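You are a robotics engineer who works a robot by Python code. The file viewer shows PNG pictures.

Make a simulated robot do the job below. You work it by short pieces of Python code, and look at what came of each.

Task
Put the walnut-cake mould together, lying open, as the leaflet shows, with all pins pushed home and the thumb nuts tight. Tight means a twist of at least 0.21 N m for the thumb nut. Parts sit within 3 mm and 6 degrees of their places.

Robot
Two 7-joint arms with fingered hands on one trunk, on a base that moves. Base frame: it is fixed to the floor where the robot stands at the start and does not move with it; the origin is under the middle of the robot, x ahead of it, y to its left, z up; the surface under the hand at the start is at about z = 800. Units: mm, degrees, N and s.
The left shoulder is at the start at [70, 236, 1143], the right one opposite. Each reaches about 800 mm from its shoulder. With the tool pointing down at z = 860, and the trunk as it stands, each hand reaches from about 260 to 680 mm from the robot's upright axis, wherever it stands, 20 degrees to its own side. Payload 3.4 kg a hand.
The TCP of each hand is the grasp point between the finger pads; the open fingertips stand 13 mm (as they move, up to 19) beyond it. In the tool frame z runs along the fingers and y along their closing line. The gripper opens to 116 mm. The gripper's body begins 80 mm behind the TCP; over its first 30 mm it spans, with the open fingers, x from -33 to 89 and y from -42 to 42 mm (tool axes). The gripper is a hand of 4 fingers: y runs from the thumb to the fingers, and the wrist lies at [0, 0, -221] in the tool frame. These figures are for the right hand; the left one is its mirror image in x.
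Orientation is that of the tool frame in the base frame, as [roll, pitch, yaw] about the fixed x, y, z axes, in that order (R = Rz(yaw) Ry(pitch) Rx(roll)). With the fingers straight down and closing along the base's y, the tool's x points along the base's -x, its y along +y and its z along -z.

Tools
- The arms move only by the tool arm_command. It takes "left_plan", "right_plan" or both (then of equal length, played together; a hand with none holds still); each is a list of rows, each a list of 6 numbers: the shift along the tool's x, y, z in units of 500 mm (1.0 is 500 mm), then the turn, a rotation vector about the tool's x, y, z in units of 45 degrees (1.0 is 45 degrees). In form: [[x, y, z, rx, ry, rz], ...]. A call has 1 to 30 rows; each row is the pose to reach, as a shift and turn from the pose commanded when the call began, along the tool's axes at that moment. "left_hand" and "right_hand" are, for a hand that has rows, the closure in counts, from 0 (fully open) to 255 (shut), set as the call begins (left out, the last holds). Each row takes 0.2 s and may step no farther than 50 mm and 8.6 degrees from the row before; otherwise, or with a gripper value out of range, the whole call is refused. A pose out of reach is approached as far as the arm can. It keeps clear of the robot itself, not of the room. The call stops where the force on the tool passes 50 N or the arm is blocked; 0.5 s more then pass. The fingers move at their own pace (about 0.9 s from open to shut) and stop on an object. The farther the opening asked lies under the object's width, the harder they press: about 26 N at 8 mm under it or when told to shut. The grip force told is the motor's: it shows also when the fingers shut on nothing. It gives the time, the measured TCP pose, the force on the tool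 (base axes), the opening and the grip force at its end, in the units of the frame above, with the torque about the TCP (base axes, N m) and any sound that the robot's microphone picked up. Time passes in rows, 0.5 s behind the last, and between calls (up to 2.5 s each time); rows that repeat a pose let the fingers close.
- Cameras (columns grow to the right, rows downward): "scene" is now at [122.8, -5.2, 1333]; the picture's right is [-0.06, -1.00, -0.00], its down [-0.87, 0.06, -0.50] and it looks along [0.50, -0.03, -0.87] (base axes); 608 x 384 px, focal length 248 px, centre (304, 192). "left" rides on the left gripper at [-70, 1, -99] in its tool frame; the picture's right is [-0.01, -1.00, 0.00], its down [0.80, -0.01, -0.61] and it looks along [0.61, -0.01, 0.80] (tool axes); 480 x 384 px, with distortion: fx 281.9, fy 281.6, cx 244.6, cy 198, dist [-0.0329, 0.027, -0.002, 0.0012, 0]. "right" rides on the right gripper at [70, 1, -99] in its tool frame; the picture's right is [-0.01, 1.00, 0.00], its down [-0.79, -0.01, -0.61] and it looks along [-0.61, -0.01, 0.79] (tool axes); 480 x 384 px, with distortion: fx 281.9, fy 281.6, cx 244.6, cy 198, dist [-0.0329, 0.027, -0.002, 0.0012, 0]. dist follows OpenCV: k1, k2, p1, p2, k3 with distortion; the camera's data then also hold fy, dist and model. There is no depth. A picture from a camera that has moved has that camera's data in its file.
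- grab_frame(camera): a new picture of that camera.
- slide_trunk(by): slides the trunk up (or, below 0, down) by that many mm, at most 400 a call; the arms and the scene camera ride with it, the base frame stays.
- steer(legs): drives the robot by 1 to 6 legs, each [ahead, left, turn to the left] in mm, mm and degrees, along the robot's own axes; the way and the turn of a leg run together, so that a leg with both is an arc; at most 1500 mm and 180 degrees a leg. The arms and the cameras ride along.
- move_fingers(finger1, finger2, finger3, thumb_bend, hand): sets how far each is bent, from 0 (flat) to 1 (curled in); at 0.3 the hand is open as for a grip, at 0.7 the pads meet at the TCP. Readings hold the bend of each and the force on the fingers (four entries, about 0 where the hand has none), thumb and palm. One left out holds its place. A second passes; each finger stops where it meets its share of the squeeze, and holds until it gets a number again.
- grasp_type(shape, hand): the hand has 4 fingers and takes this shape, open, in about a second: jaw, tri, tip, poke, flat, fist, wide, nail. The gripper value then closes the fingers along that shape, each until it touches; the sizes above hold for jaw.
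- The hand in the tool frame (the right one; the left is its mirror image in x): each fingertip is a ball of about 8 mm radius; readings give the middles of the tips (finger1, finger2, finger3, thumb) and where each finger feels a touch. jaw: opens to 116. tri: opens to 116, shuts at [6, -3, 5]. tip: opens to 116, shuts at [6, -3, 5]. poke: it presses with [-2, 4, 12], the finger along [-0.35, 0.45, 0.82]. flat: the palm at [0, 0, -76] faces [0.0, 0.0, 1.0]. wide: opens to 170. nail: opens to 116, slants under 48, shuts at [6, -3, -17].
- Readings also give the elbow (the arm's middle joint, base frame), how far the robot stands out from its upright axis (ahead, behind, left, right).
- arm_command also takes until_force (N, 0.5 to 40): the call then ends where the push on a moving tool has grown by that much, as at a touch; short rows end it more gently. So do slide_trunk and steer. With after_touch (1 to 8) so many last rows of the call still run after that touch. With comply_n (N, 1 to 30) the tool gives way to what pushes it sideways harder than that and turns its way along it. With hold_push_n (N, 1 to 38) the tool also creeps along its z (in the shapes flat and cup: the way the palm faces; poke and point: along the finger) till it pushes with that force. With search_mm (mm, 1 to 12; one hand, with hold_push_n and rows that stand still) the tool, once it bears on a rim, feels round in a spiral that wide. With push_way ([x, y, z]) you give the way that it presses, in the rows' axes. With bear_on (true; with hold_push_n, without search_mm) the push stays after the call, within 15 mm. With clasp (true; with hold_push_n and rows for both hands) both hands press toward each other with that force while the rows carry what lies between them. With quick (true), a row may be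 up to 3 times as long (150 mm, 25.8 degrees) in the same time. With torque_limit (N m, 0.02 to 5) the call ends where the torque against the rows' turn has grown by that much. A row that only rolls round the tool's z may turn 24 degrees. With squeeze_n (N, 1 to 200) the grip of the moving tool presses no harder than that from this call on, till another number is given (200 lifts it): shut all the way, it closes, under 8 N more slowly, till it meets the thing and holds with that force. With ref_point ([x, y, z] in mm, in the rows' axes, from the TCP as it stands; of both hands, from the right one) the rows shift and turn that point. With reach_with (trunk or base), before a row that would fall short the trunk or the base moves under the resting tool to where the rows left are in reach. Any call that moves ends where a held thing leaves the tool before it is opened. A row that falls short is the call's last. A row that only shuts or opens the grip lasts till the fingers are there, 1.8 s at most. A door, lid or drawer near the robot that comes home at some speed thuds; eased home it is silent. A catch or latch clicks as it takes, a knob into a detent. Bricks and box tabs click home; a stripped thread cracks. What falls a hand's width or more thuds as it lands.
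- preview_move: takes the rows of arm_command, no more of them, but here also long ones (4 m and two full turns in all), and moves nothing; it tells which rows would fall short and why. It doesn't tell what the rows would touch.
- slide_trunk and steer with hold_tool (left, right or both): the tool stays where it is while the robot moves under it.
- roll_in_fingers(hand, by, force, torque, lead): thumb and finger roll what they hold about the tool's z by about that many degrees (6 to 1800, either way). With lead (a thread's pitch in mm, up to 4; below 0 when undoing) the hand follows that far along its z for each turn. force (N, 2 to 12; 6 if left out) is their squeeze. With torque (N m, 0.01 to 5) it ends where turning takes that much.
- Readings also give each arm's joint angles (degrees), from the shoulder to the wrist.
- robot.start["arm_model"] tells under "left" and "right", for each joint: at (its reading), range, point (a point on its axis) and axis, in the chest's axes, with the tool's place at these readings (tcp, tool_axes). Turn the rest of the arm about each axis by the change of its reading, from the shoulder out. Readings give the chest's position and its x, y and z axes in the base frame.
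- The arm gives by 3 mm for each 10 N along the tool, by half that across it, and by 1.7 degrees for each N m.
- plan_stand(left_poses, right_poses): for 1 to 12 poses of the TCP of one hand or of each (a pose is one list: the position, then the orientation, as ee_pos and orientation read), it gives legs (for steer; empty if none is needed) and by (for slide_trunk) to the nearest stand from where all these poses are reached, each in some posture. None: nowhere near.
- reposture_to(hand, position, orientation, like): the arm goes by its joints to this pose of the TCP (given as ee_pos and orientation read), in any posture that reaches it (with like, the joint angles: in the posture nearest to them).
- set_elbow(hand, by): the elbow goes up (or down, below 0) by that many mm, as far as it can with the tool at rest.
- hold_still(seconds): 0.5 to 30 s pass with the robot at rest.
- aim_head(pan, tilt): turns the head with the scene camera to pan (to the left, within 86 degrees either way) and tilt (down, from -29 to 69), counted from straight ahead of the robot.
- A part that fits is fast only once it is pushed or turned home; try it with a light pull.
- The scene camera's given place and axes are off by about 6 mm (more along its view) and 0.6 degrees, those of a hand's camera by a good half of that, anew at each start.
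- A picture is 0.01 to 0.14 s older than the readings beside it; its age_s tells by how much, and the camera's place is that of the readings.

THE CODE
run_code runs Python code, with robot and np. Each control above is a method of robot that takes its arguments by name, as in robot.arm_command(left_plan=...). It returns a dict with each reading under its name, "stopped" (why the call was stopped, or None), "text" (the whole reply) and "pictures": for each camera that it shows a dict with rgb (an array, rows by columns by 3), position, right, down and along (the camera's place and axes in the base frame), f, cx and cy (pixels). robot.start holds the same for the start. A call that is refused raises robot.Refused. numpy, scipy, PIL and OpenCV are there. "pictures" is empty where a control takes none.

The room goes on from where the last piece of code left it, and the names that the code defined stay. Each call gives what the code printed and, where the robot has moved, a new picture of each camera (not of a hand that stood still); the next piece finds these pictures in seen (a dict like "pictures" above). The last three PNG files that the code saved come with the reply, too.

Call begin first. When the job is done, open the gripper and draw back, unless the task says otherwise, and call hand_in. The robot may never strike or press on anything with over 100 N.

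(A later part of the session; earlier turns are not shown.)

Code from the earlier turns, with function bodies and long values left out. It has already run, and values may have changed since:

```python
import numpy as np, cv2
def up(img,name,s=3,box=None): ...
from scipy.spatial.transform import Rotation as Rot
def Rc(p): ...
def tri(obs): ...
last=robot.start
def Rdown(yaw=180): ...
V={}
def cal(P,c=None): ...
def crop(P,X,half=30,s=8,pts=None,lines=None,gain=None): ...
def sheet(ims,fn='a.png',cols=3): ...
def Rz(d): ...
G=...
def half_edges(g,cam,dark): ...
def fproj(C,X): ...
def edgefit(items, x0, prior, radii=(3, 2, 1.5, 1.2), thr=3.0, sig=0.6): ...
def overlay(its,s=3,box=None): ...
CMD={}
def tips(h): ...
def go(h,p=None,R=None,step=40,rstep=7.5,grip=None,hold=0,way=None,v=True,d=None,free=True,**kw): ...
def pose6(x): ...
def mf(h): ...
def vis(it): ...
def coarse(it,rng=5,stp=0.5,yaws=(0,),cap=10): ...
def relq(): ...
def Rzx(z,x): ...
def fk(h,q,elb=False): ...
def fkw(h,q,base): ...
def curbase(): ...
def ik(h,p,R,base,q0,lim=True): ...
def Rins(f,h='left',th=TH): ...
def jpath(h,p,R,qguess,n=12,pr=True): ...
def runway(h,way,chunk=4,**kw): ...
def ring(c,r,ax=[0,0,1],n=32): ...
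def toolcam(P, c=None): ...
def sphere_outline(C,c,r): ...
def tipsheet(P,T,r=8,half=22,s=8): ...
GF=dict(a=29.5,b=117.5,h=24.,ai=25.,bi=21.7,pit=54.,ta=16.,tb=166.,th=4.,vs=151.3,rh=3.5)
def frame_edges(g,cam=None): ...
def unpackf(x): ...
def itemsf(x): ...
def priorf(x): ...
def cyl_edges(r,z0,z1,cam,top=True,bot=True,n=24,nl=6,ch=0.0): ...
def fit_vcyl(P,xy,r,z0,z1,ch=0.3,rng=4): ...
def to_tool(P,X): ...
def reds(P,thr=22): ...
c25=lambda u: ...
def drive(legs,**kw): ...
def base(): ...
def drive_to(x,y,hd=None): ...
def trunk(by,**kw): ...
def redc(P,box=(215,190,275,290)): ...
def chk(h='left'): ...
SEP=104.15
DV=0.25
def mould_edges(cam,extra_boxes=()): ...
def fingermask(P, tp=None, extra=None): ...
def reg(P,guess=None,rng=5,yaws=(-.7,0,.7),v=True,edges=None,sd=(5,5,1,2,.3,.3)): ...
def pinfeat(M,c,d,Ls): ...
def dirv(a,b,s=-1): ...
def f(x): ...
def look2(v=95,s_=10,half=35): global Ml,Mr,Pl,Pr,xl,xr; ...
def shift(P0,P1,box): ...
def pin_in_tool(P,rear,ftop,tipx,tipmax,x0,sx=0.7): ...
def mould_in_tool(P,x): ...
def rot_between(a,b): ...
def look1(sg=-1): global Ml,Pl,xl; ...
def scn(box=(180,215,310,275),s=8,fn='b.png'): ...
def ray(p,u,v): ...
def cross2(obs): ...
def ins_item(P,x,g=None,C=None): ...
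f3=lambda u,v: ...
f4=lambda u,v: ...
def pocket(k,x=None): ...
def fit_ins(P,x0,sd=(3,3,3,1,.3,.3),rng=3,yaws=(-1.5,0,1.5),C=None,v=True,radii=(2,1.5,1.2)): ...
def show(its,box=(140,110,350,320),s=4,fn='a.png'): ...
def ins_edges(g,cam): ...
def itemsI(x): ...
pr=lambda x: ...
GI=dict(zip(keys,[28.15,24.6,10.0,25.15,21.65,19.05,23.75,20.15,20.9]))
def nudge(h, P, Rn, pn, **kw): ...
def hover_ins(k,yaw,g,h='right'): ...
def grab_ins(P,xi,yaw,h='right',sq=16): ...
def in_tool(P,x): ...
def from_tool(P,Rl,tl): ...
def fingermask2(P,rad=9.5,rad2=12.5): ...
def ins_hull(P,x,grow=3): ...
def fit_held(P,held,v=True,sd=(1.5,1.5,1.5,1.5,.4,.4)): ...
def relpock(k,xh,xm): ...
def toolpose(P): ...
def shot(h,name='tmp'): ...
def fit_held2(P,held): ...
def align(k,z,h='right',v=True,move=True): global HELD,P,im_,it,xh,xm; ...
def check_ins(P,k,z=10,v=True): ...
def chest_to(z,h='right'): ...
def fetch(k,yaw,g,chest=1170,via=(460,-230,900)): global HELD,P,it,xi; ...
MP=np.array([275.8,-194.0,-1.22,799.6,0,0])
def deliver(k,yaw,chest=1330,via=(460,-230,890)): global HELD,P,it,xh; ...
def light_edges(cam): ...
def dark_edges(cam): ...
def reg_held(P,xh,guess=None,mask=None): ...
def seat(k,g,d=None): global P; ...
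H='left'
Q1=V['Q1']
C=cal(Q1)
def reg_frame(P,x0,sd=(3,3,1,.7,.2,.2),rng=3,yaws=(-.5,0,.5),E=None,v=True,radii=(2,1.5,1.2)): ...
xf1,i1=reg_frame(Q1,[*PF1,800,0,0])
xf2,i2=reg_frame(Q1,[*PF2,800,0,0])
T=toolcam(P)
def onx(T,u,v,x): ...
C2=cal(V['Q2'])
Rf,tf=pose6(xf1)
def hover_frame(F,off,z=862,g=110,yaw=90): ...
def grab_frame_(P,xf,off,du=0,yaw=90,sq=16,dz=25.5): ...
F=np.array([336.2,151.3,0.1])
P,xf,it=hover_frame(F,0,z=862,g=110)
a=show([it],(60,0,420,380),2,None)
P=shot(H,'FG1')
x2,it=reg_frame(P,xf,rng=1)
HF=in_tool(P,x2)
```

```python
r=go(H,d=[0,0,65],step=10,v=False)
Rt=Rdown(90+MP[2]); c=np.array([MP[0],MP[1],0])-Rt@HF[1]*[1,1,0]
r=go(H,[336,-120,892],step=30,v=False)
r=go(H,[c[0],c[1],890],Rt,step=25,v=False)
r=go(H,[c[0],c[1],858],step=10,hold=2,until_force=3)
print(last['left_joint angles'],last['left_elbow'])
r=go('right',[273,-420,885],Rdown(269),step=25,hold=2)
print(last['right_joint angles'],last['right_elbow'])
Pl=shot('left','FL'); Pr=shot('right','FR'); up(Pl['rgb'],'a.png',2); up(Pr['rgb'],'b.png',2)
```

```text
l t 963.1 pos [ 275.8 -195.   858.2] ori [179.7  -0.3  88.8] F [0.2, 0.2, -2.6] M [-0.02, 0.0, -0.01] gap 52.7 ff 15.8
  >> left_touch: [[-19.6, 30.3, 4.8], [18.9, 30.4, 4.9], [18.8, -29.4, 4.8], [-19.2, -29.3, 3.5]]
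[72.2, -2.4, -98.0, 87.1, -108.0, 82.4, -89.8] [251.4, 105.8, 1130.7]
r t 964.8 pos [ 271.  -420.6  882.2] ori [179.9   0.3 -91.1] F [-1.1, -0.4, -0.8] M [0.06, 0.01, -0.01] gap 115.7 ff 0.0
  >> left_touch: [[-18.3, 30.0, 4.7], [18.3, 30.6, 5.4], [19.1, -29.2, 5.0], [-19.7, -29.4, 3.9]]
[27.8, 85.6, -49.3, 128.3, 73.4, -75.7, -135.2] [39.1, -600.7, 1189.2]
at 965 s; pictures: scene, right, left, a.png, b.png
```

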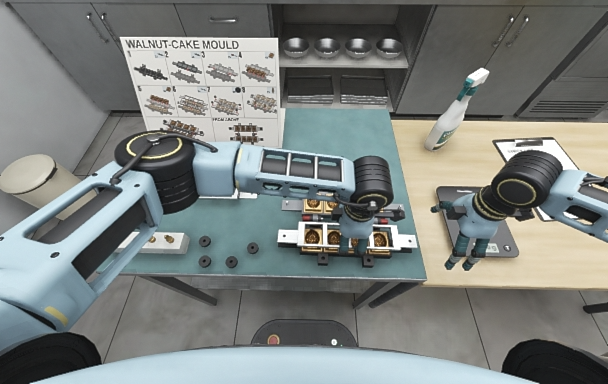

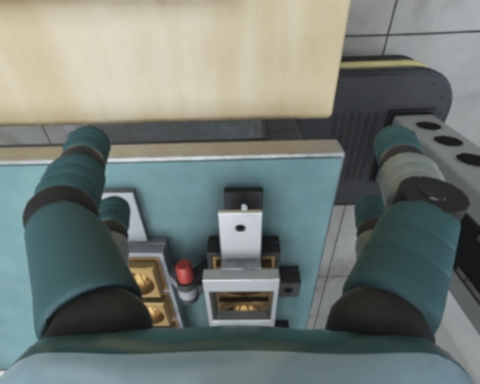

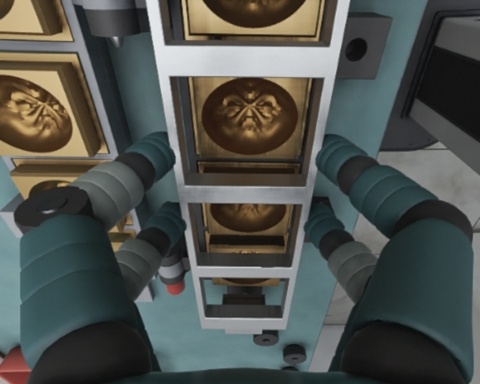

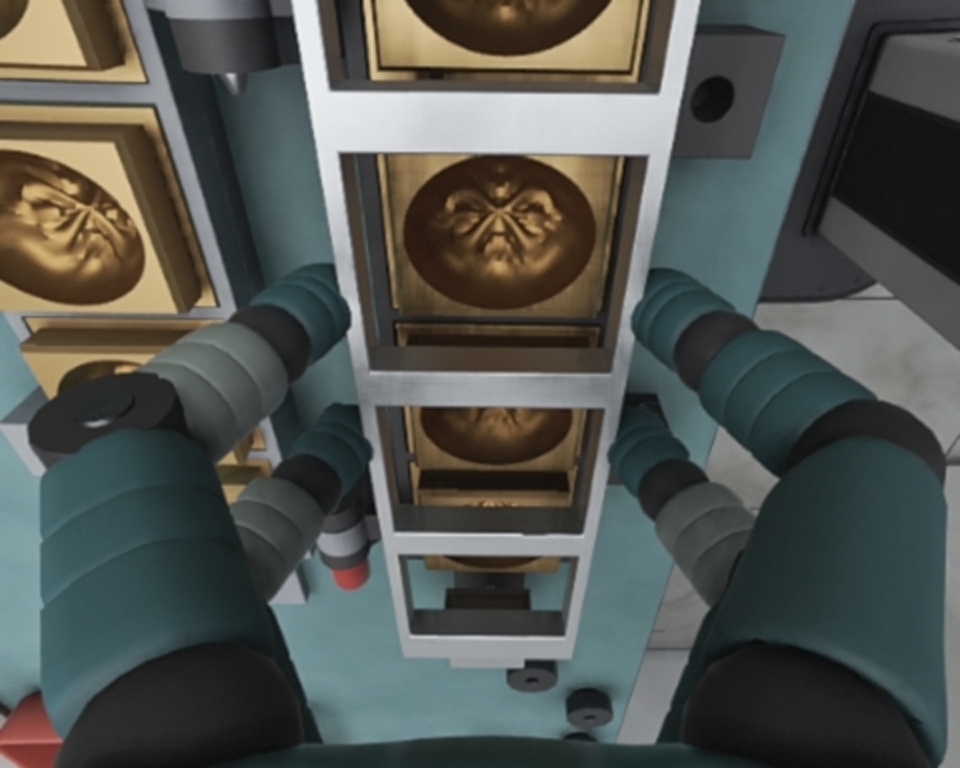

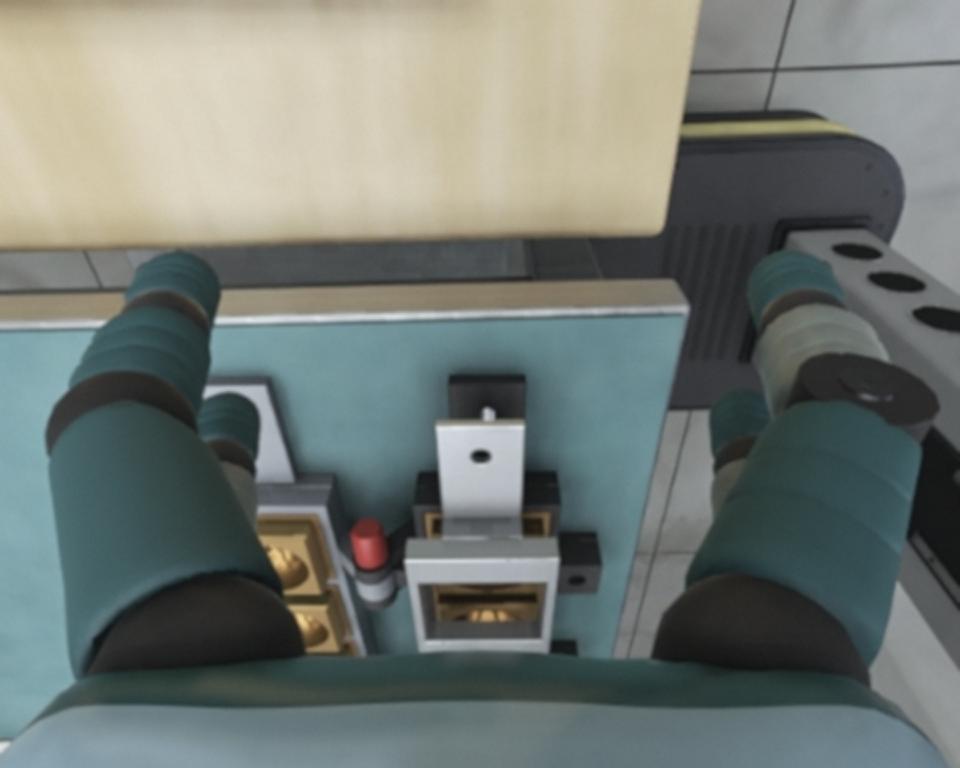

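```python
INSOFF={0:(.19,-.01),1:(-.42,.42),2:(-.01,.4),3:(.1,-.11),4:(.37,-.33),5:(-.4,-.12),6:(.45,.45),7:(.22,.14)}
def full_edges(cam,half=None):
    E,b,c=mould_edges(cam); n=len(half_edges(G,cam,True)[0])
    if half==0: E=E[:n]
    if half==1: E=E[n:]
    Es=[E]; b=list(b); Ei=ins_edges(GI,None)[0][-36:]
    for k,(du,dv) in INSOFF.items():
        o=np.array([(0 if k<4 else SEP)+du,(1.5-k%4)*54+(0 if k<4 else DV)+dv,10.1])
        b.append((o+[-GI['a2'],-GI['b2'],9],o+[GI['a2'],GI['b2'],20.3]))
        if half is None or half==k//4: Es.append(Ei[::2]+np.r_[o,0,0,0])
    return np.vstack(Es),b,c
g=GF; FB=[([-g['a'],-g['b'],14],[-g['ai'],g['b'],24]),([g['ai'],-g['b'],14],[g['a'],g['b'],24])]
for k in (-1,0,1): FB.append(([-g['a'],k*g['pit']-4.8,14],[g['a'],k*g['pit']+4.8,24]))
for s in (-1,1):
    v0,v1=sorted([s*103,s*g['b']]); FB.append(([-g['a'],v0,14],[g['a'],v1,24]))
    v0,v1=sorted([s*111,s*g['b']]); FB.append(([-g['ta'],v0,0],[g['ta'],v1,24]))
    v0,v1=sorted([s*111,s*g['tb']]); FB.append(([-g['ta'],v0,0],[g['ta'],v1,g['th']]))
def boxmask(P,R,t,boxes,grow=2):
    C=cal(P); m=np.zeros((384,480),np.uint8)
    for lo,hi in boxes:
        n=int(np.ceil((hi[1]-lo[1])/25)); vs=np.linspace(lo[1],hi[1],n+1)
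        for a,b in zip(vs[:-1],vs[1:]):
            X=np.array([[x,y,z] for x in(lo[0],hi[0]) for y in(a,b) for z in(lo[2],hi[2])])@R.T+t
            Xc=(X-C['position'])@Rc(C)
            if Xc[:,2].min()<15 or np.abs(Xc[:,:2]/Xc[:,2:]).max()>1.6: continue
            cv2.fillConvexPoly(m,cv2.convexHull(np.round(fproj(C,X)).astype(np.int32)),1)
    return cv2.dilate(m,np.ones((2*grow+1,2*grow+1),np.uint8))
def compose(xm,xr,half):
    Rm_,tm=pose6(xm); Rr,tr=pose6(xr); tr=tr+[half*SEP,half*DV,0]; return Rm_@Rr,Rm_@tr+tm
def relof(xm,R,t,half):
    Rm_,tm=pose6(xm); Rr=Rm_.T@R; tr=Rm_.T@(t-tm)-[half*SEP,half*DV,0]; yaw=np.degrees(np.arctan2(Rr[1,0],Rr[0,0])); rv=np.degrees(Rot.from_matrix(Rz(yaw).T@Rr).as_rotvec())
    return np.array([tr[0],tr[1],yaw,tr[2],rv[0],rv[1]])
OTHERF=[]
def fit_frame_on(half,Pl,Pr=None,v=True):
    global HF
    Ql=dict(Pl); Ql['mask']=fingermask2(Pl,8,11.5)
    xf,_=reg_frame(Ql,from_tool(Pl,*HF),sd=(1,1,.5,1,.5,.5),rng=1,v=False); HF=in_tool(Pl,xf); Rf,tf=pose6(xf)
    om=lambda P,xm:sum([boxmask(P,*compose(xm,[0,0,0,6,0,0],h_),FB) for h_ in OTHERF],np.zeros((384,480),np.uint8))>0
    Ml=dict(Pl); Ml['mask']=Pl['mask']|boxmask(Pl,Rf,tf,FB)|om(Pl,MP)
    xl,_,_=reg(Ml,MP,rng=3,yaws=(0,),edges=full_edges,v=False); xr=relof(xl,Rf,tf,half)
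    S=[(Ql,Ml)]; x0=[xr,xl]
    EF=frame_edges(GF)[0]
    if Pr is not None:
        Qr=dict(Pr); Qr['mask']=Pr['mask'].copy()
        Mr=dict(Pr); Mr['mask']=Pr['mask']|boxmask(Pr,*compose(MP,xr,half),FB,4)|om(Pr,MP)
        xr_,_,_=reg(Mr,MP,rng=4,yaws=(0,),edges=full_edges,v=False)
        Mr['mask']=Pr['mask']|boxmask(Pr,*compose(xr_,xr,half),FB,2)|om(Pr,xr_)
        S.append((Qr,Mr)); x0.append(xr_)
    Cs=[cal(q) for q,_ in S]; x0=np.concatenate(x0); ED=[]
    for j,C in enumerate(Cs):
        R,t=pose6(x0[6+6*j:12+6*j]); ED.append(full_edges(R.T@(C['position']-t)))
    def items(x):
        out=[]
        for j,((Q,M),C) in enumerate(zip(S,Cs)):
            xm=x[6+6*j:12+6*j]; out.append((Q,C,EF,*compose(xm,x[:6],half),FB,[])); out.append((M,C,ED[j][0],*pose6(xm),ED[j][1],ED[j][2]))
        return out
    def pr(x):
        return np.concatenate([(x[:6]-x0[:6])/2]+[(x[6+6*j:12+6*j]-MP)/[2,2,.3,1,.15,.15] for j in range(len(S))])
    x,info=edgefit(items,x0,pr,radii=(2,1.5,1.2))
    Rr,tr=pose6(x[:6]); ends=np.array([Rr@[0,s*151.7,0]+tr-[0,s*151.7,0] for s in(1,-1)])
    if v: print('rel',x[:6],'left only',xr,info['n'],round(info['mad'],2)); print('   +v end',ends[0],' -v end',ends[1])
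    return x,items(x),ends
x,its,ends=fit_frame_on(0,Pl,Pr)
sheet([overlay(its[:2],3,(60,0,420,360)),overlay(its[2:],6,(150,160,330,340))],cols=2)
```

```text
rel [ 1.72 -1.85  0.22 31.75  0.53 -0.07] left only [ 1.82 -1.83  0.24 31.57  0.67 -0.19] [127, 208, 74, 183] 0.24
   +v end [ 1.15 -1.86 33.15]  -v end [ 2.29 -1.84 30.35]
at 965 s; pictures: none, as the robot has not moved
```

```python
def move_frame(x,z,tilt=True,tx=0.0,**kw):
    xm=x[6:12]; Rc_,tc=compose(xm,x[:6],HALF); Rn,tn=compose(xm,[0,0,0,z,tx if tilt else x[4],0 if tilt else x[5]],HALF)
    dR=Rn@Rc_.T; pn=tn+dR@(Pl['tcp']-tc)
    return go(H,CMD[H][0]+(pn-Pl['tcp']),dR@CMD[H][1],step=3,hold=2,free=False,v=False,**kw)
def lookF():
    global Pl,Pr,x,its,ends
    Pl=shot('left','FL'); Pr=shot('right','FR'); x,its,ends=fit_frame_on(HALF,Pl,Pr)
    R,t=compose(x[12:18],x[:6],HALF)
    sheet([overlay(its[:2],3,(60,0,420,360)),cv2.resize(crop(Pr,R@[0,-148,0]+t,45,12,gain=0.8),(1080,1080))],cols=2)
HALF=0
move_frame(x,26.0,until_force=2.5); lookF()
```

```text
rel [-0.65  0.03  0.24 26.24  0.09 -0.03] left only [-0.65  0.07  0.21 26.13  0.14 -0.2 ] [130, 165, 78, 175] 0.22
   +v end [-1.28  0.02 26.49]  -v end [-0.02  0.03 25.99]
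at 966 s; pictures: scene, left
```

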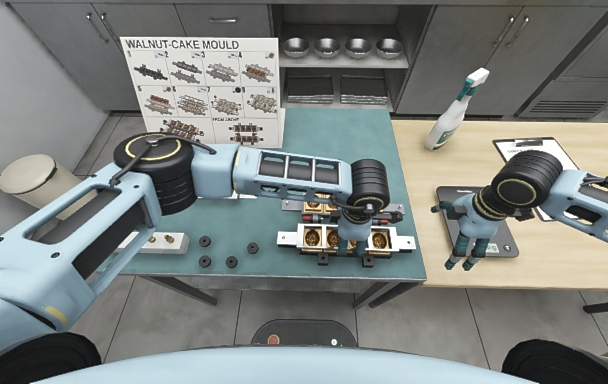

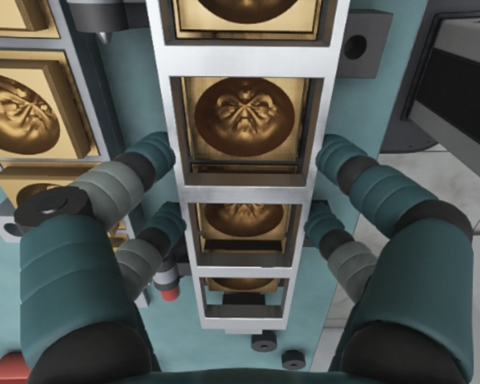

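```python
def lookF():
    global Pl,Pr,x,its,ends
    Pl=shot('left','FL'); Pr=shot('right','FR'); x,its,ends=fit_frame_on(HALF,Pl,Pr)
    R,t=compose(x[12:18],x[:6],HALF); a=overlay(its[:2],2,(60,0,420,360)); c=fproj(its[2][1],[R@[0,-140,0]+t])[0].astype(int)
    sheet([a,overlay(its[2:],8,(c[0]-45,c[1]-45,c[0]+45,c[1]+45))],cols=2)
for i in range(6):
    move_frame(x,25.5,tilt=(i==0),until_force=2.5); lookF()
    if np.linalg.norm(ends[:,:2],axis=1).max()<0.45: break
```

```text
rel [ 0.16 -0.21 -0.33 24.97 -0.4   0.1 ] left only [-0.09 -0.75 -0.39 25.29 -0.41 -0.13] [128, 199, 83, 177] 0.23
   +v end [ 1.04 -0.22 23.91]  -v end [-0.71 -0.21 26.03]
rel [ 0.11 -0.05  0.25 25.84 -0.34  0.21] left only [ 0.1   0.03  0.22 25.62 -0.26 -0.01] [131, 173, 77, 172] 0.23
   +v end [-0.56 -0.06 24.95]  -v end [ 0.78 -0.05 26.73]
rel [-0.78  0.02 -0.3  25.62 -0.26  0.21] left only [-1.07 -0.57 -0.36 26.03 -0.26  0.09] [129, 185, 77, 173] 0.23
   +v end [ 0.01  0.01 24.94]  -v end [-1.58  0.02 26.3 ]
rel [-0.05  0.35  0.11 25.4   0.39 -0.14] left only [-0.1   0.41  0.07 25.23  0.44 -0.2 ] [130, 174, 83, 174] 0.23
   +v end [-0.33  0.35 26.45]  -v end [ 0.23  0.35 24.36]
rel [-0.1  -0.74  0.12 25.35  0.41 -0.11] left only [-0.42 -1.24  0.02 25.69  0.4  -0.24] [127, 204, 85, 171] 0.24
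   +v end [-0.4  -0.74 26.43]  -v end [ 0.21 -0.73 24.28]
rel [-0.15  0.47  0.09 25.2   0.42 -0.15] left only [-0.16  0.53  0.05 24.99  0.47 -0.31] [130, 169, 85, 172] 0.23
   +v end [-0.38  0.47 26.3 ]  -v end [ 0.07  0.47 24.09]
at 971 s; pictures: scene, a.png
```

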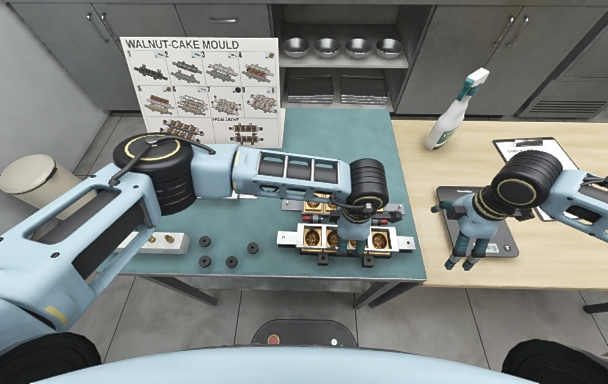

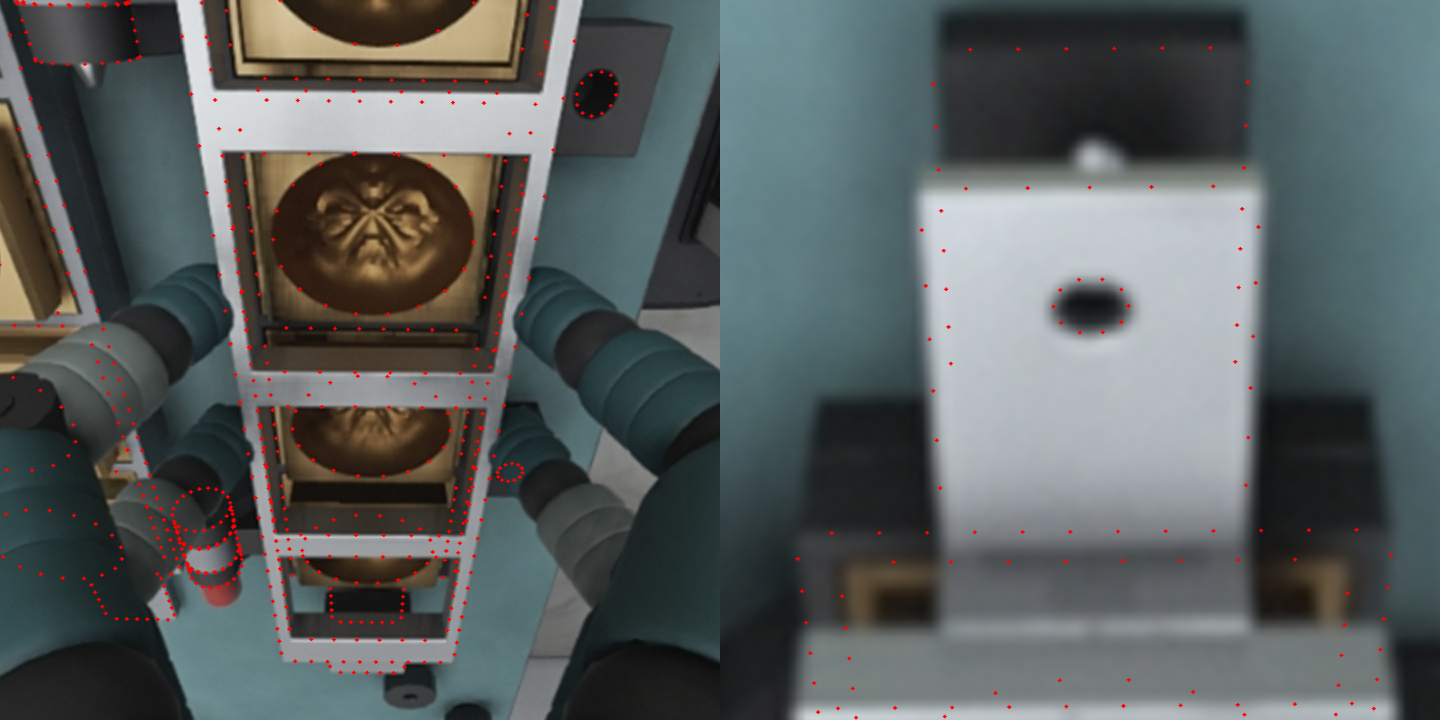

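```python
r=go(H,d=[0,0,-8],step=0.7,until_force=2.5,free=False); lookF()
```

```text
l t 973.9 pos [ 275.3 -193.1  843.1] ori [180.    0.3  88.7] F [1.5, 0.1, -2.3] M [-0.02, 0.01, 0.02] gap 53.2 ff 15.8
  >> left_touch: [[-18.6, 28.6, 5.4], [19.1, 28.6, 3.9], [18.9, -30.6, 5.7], [-19.6, -30.1, 4.3]]
rel [ 0.17  0.97  0.07 17.55  0.38 -0.27] left only [-0.13  0.47 -0.05 17.99  0.3  -0.38] [129, 163, 90, 165] 0.22
   +v end [-0.01  0.97 18.54]  -v end [ 0.35  0.97 16.55]
at 974 s; pictures: scene, left, a.png
```

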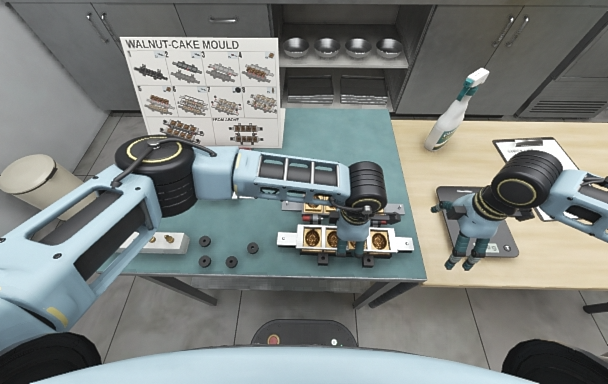

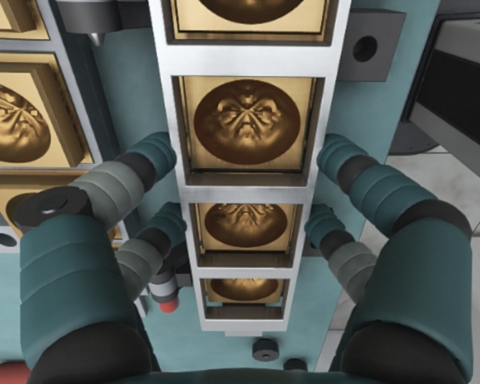

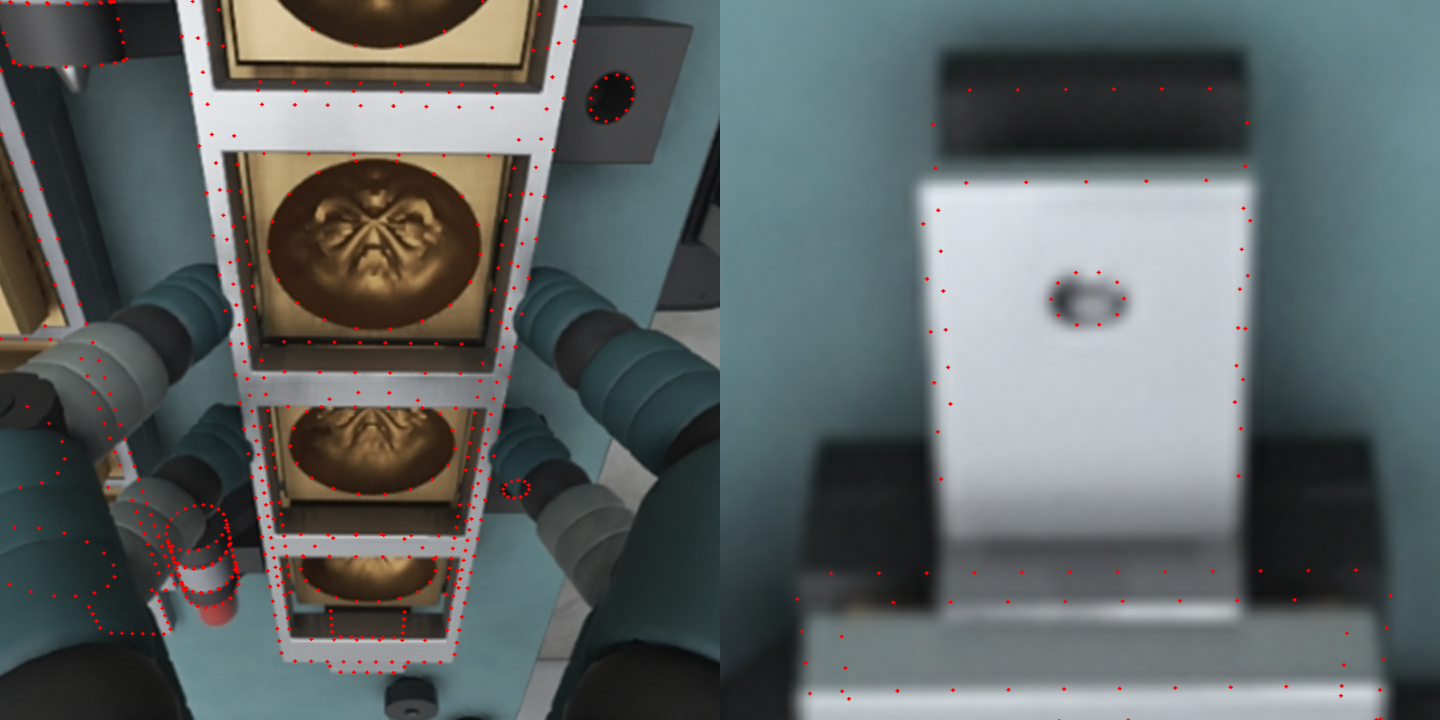

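```python
p0=CMD[H][0].copy()
r=go(H,way=[(p0+[0,-0.3,-1],None),(p0+[0,-0.3,-12],None)],step=0.8,until_force=4,free=False); lookF()
```

```text
l t 977.3 pos [ 275.7 -193.9  832.4] ori [180.    0.3  88.7] F [-0.7, 0.0, -0.1] M [-0.02, -0.06, -0.03] gap 53.2 ff 15.9
  >> left_touch: [[-19.0, 28.8, 5.2], [19.2, 28.4, 4.8], [19.1, -30.7, 5.1], [-19.1, -29.9, 4.8]]
rel [-0.09  0.42  0.05  7.07  0.16 -0.34] left only [-0.09  0.67  0.03  6.77  0.26 -0.41] [127, 147, 95, 151] 0.22
   +v end [-0.22  0.42  7.51]  -v end [0.05 0.42 6.64]
at 977 s; pictures: scene, left, a.png
```

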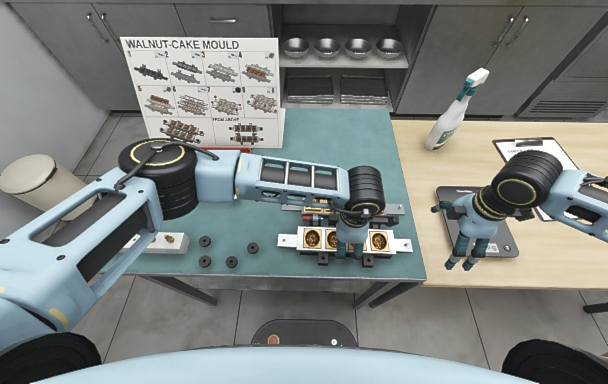

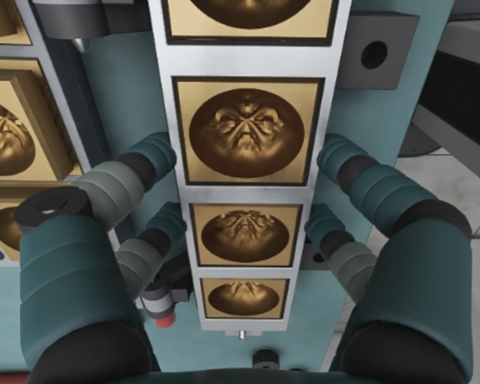

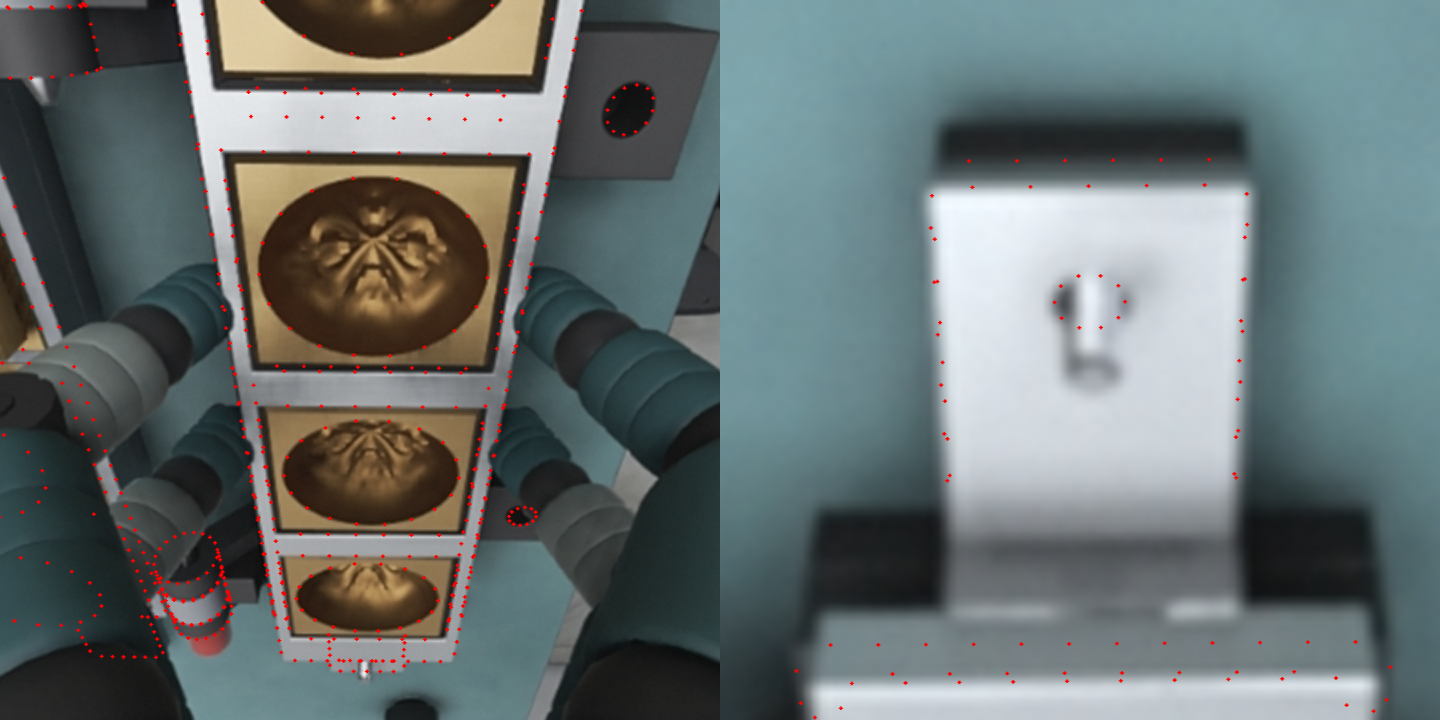

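```python
r=go(H,d=[0,0,0],grip=108,hold=4,free=False,v=False)
r=go(H,d=[0,0,40],step=8,hold=1,v=False)
Pl=shot('left','FL'); Pr=shot('right','FR')
HF=in_tool(Pl,[MP[0],MP[1],MP[2],MP[3]+6,0,0]); Qx=dict(Pl); xf,_=reg_frame(Qx,[MP[0],MP[1],MP[2],MP[3]+6,0,0],rng=4); HF=in_tool(Pl,xf)
lookF()
```

```text
frame [ 273.94 -194.13   -1.23  808.12    0.13    0.01] [155] 0.15
rel [-0.11  0.49  0.02  6.68  0.13  0.02] left only [-0.11  0.64 -0.    6.46  0.16 -0.04] [155, 190, 94, 150] 0.19
   +v end [-0.17  0.49  7.01]  -v end [-0.05  0.49  6.34]
at 981 s; pictures: scene, left, a.png
```

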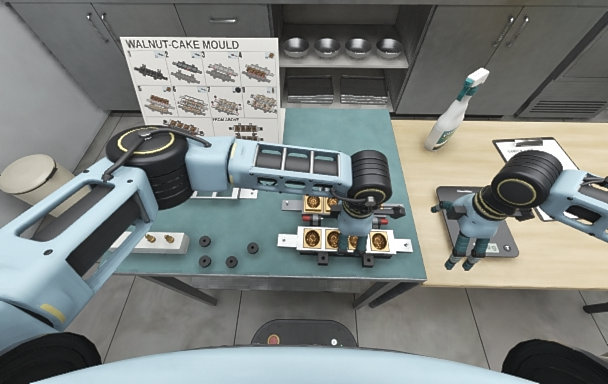

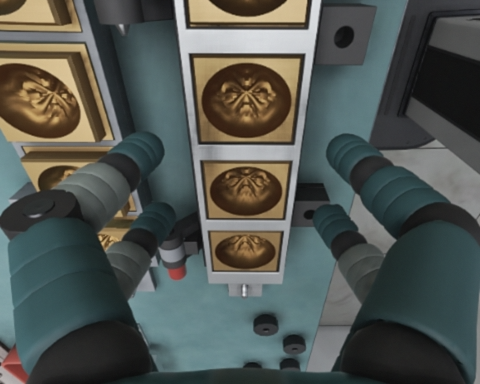

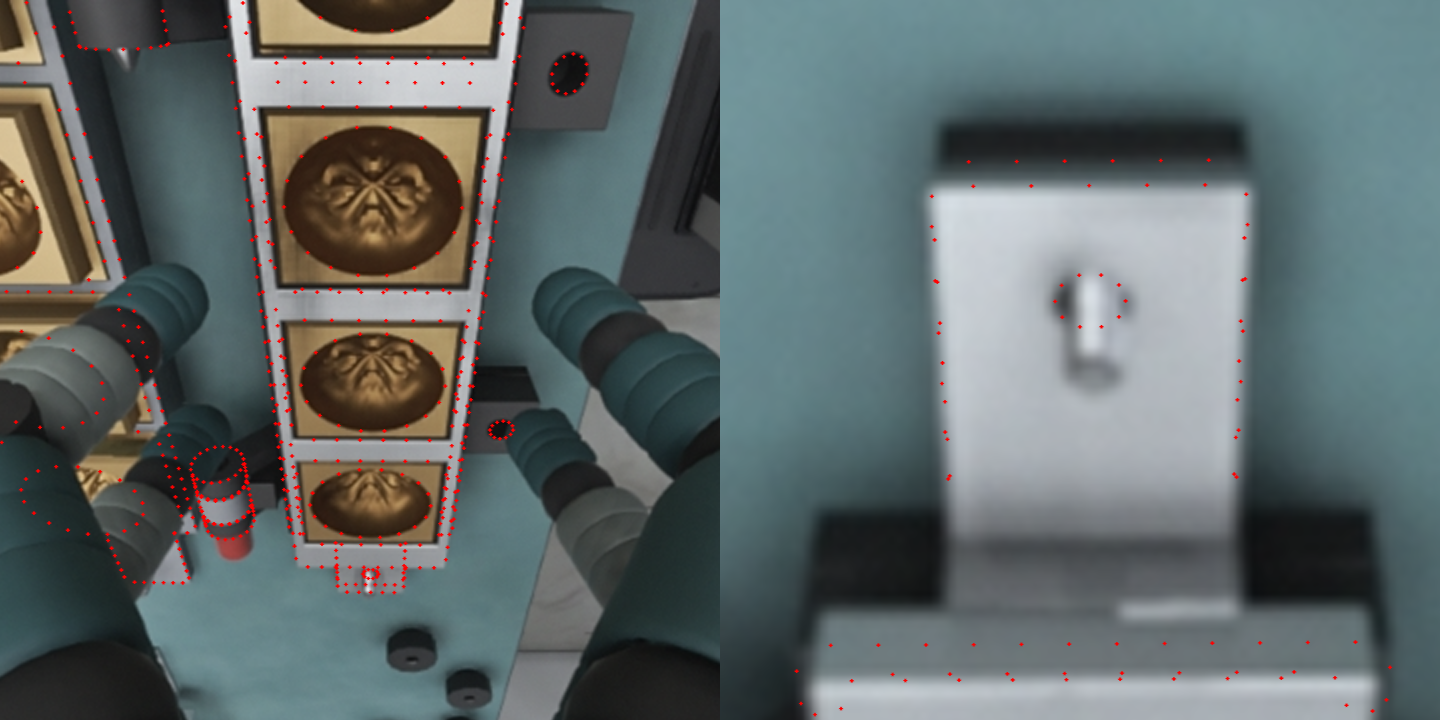

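```python
OTHERF=[0]
r=go(H,d=[0,0,35],step=20,v=False)
r=go('right',[330,-430,930],Rdown(269),step=25,v=False)
r=go(H,[380,100,910],Rdown(90),step=40,v=False,grip=208)
r=go(H,[390.5,211,870],Rdown(90),step=30,hold=2)
P=shot(H); xf,it=reg_frame(P,xf2); a=show([it],(60,0,420,380),2,None)
c=np.array([xf[0],xf[1],0])+Rz(xf[2])@[-27.6,0,0]
nudge(H,P,Rdown(90+xf[2]),[c[0],c[1],840],step=10,v=False)
r=go(H,d=[0,0,-16],step=2,until_force=3,hold=1)
P=shot(H); x2,it=reg_frame(P,xf,rng=2); sheet([a,show([it],(60,0,420,380),2,None)],cols=2); print(in_tool(P,x2)[1],tips(H))
```

```text
l t 986.3 pos [388.8 210.5 868.5] ori [-179.9   -0.1   90.3] F [1.0, 0.5, 0.3] M [-0.01, -0.01, 0.05] gap 21.0 ff 0.1
frame [418.24 211.62   0.07 800.16  -0.    -0.04] [101] 0.17
l t 989.4 pos [391.4 213.  824.7] ori [-179.9   -0.2   90.1] F [1.2, -0.3, -0.5] M [0.02, -0.02, 0.02] gap 21.0 ff 0.1
frame [417.74 211.36   0.06 798.95   0.     0.05] [91] 0.25
[-0.22 27.31 24.5 ] [[-18.9  18.1   4. ]
 [ 19.2  18.7   5.5]
 [ 18.6 -17.7   4.5]
 [-18.6 -18.    5. ]]
at 989 s; pictures: scene, right, left, a.png
```

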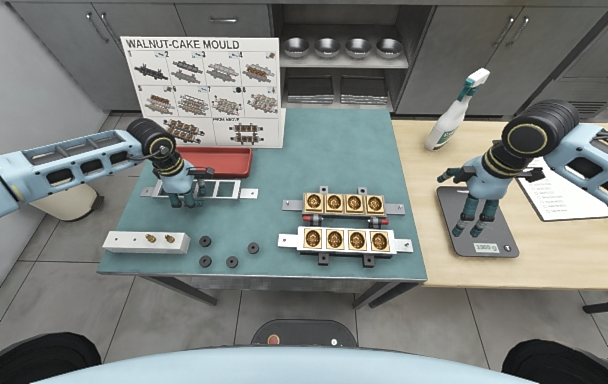

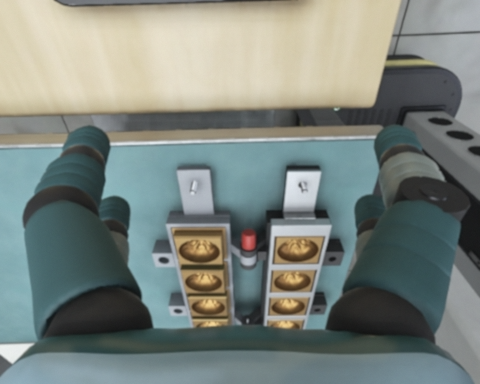

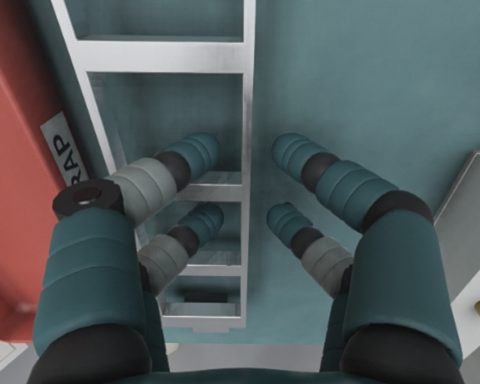

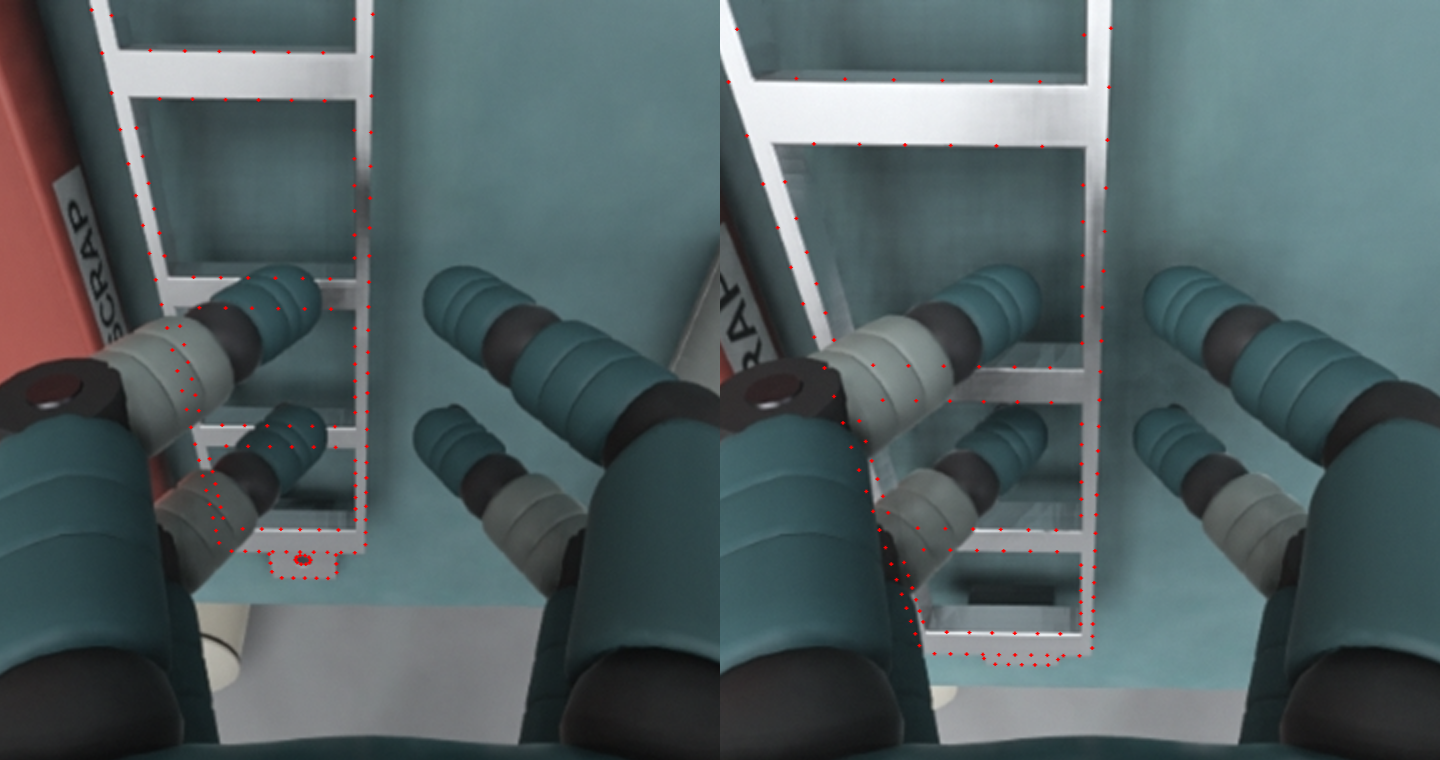

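```python
r=go(H,d=[0,0,0],grip=255,squeeze_n=7,hold=6,free=False); print(r['left_finger forces'])
r=go(H,d=[-34,-35,0.5],step=5,until_force=5,hold=1)
r=go(H,d=[0,0,0],grip=208,hold=4,free=False,squeeze_n=16,v=False)
r=go(H,d=[0,0,30],step=8,hold=1,v=False)
P=shot(H); xf,it=reg_frame(P,[384,176.5,0,799.6,0,0],rng=4,yaws=(-2,-1,0,1,2)); show([it],(60,0,420,380),2);
```

```text
l t 991.5 pos [391.2 212.9 824.4] ori [-180.    -0.2   90.1] F [0.1, -0.2, 0.0] M [-0.01, 0.0, -0.03] gap 0.7 ff 7.3
  >> left_touch: [[-18.8, 2.4, 3.4], [18.0, 1.7, 3.8], [18.9, -2.0, 4.2], [-18.8, -2.4, 4.3]]
[6.1, 6.4, 5.4, 0.1, 6.6, 0.0]
l t 994.0 pos [357.2 176.6 824.7] ori [180.   -0.2  90.2] F [-0.4, -0.5, -0.2] M [0.03, -0.03, -0.01] gap 0.9 ff 7.0
  >> left_touch: [[-19.1, 1.6, 3.9], [19.3, 1.9, 3.8], [19.1, -2.3, 4.2], [-19.4, -1.4, 4.2]]
frame [383.22 174.18   0.78 799.1    0.15   0.1 ] [100] 0.21
at 997 s; pictures: scene, left, a.png
```

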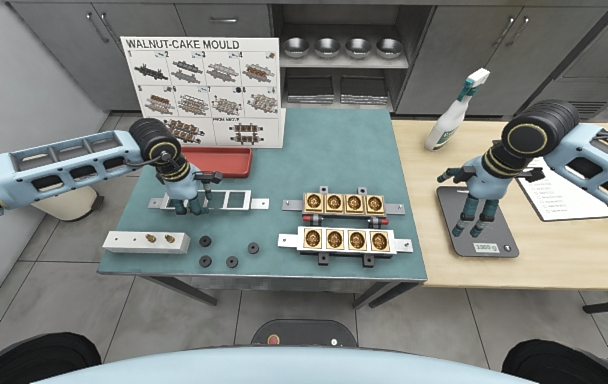

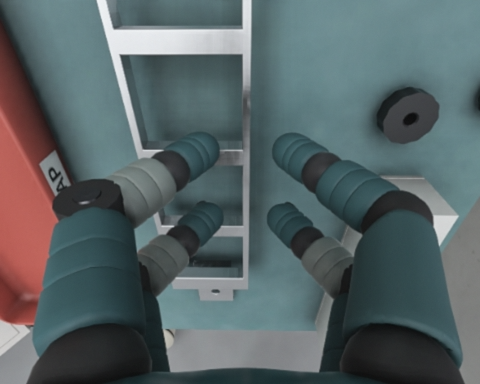

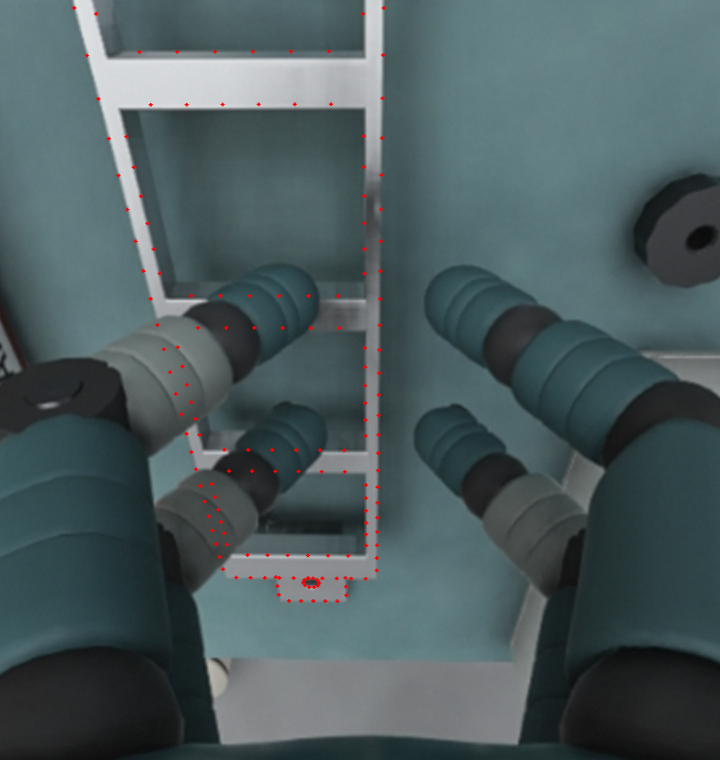

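```python
F=np.array([383.3,175.2,0.7])
P,xf,it=hover_frame(F,0,z=862,g=108)
a=show([it],(60,0,420,380),2,None)
ok=grab_frame_(P,xf,0)
P=shot(H,'FG2'); x2,it=reg_frame(P,xf,rng=1); sheet([a,show([it],(60,0,420,380),2,None)],cols=2); HF=in_tool(P,x2); print(HF[1])
```

```text
frame [384.   176.02   0.66 799.67   0.06   0.01] [154] 0.23
l t 1002.1 pos [384.7 175.5 826.9] ori [179.8  -0.1  90.7] F [-0.1, -0.2, -0.3] M [0.02, 0.03, -0.01] gap 66.7 ff 0.0
l t 1004.2 pos [384.5 175.5 826.5] ori [179.8  -0.1  90.7] F [-1.1, -0.4, 0.3] M [0.02, -0.02, -0.02] gap 53.0 ff 15.7
  >> left_touch: [[-19.0, 29.7, 5.5], [19.4, 30.2, 5.0], [19.2, -29.0, 4.7], [-19.0, -28.6, 4.3]]
[14.1, 13.9, 13.2, 0.1, 14.9, 0.1] [[-19.0, 34.9, 5.7], [19.5, 35.6, 5.1], [18.6, -34.6, 5.2], [-18.8, -34.2, 3.9]]
frame [384.49 176.31   0.95 799.43   0.12   0.01] [109] 0.18
[ 1.8  -0.34 26.67]
at 1004 s; pictures: scene, left, a.png
```

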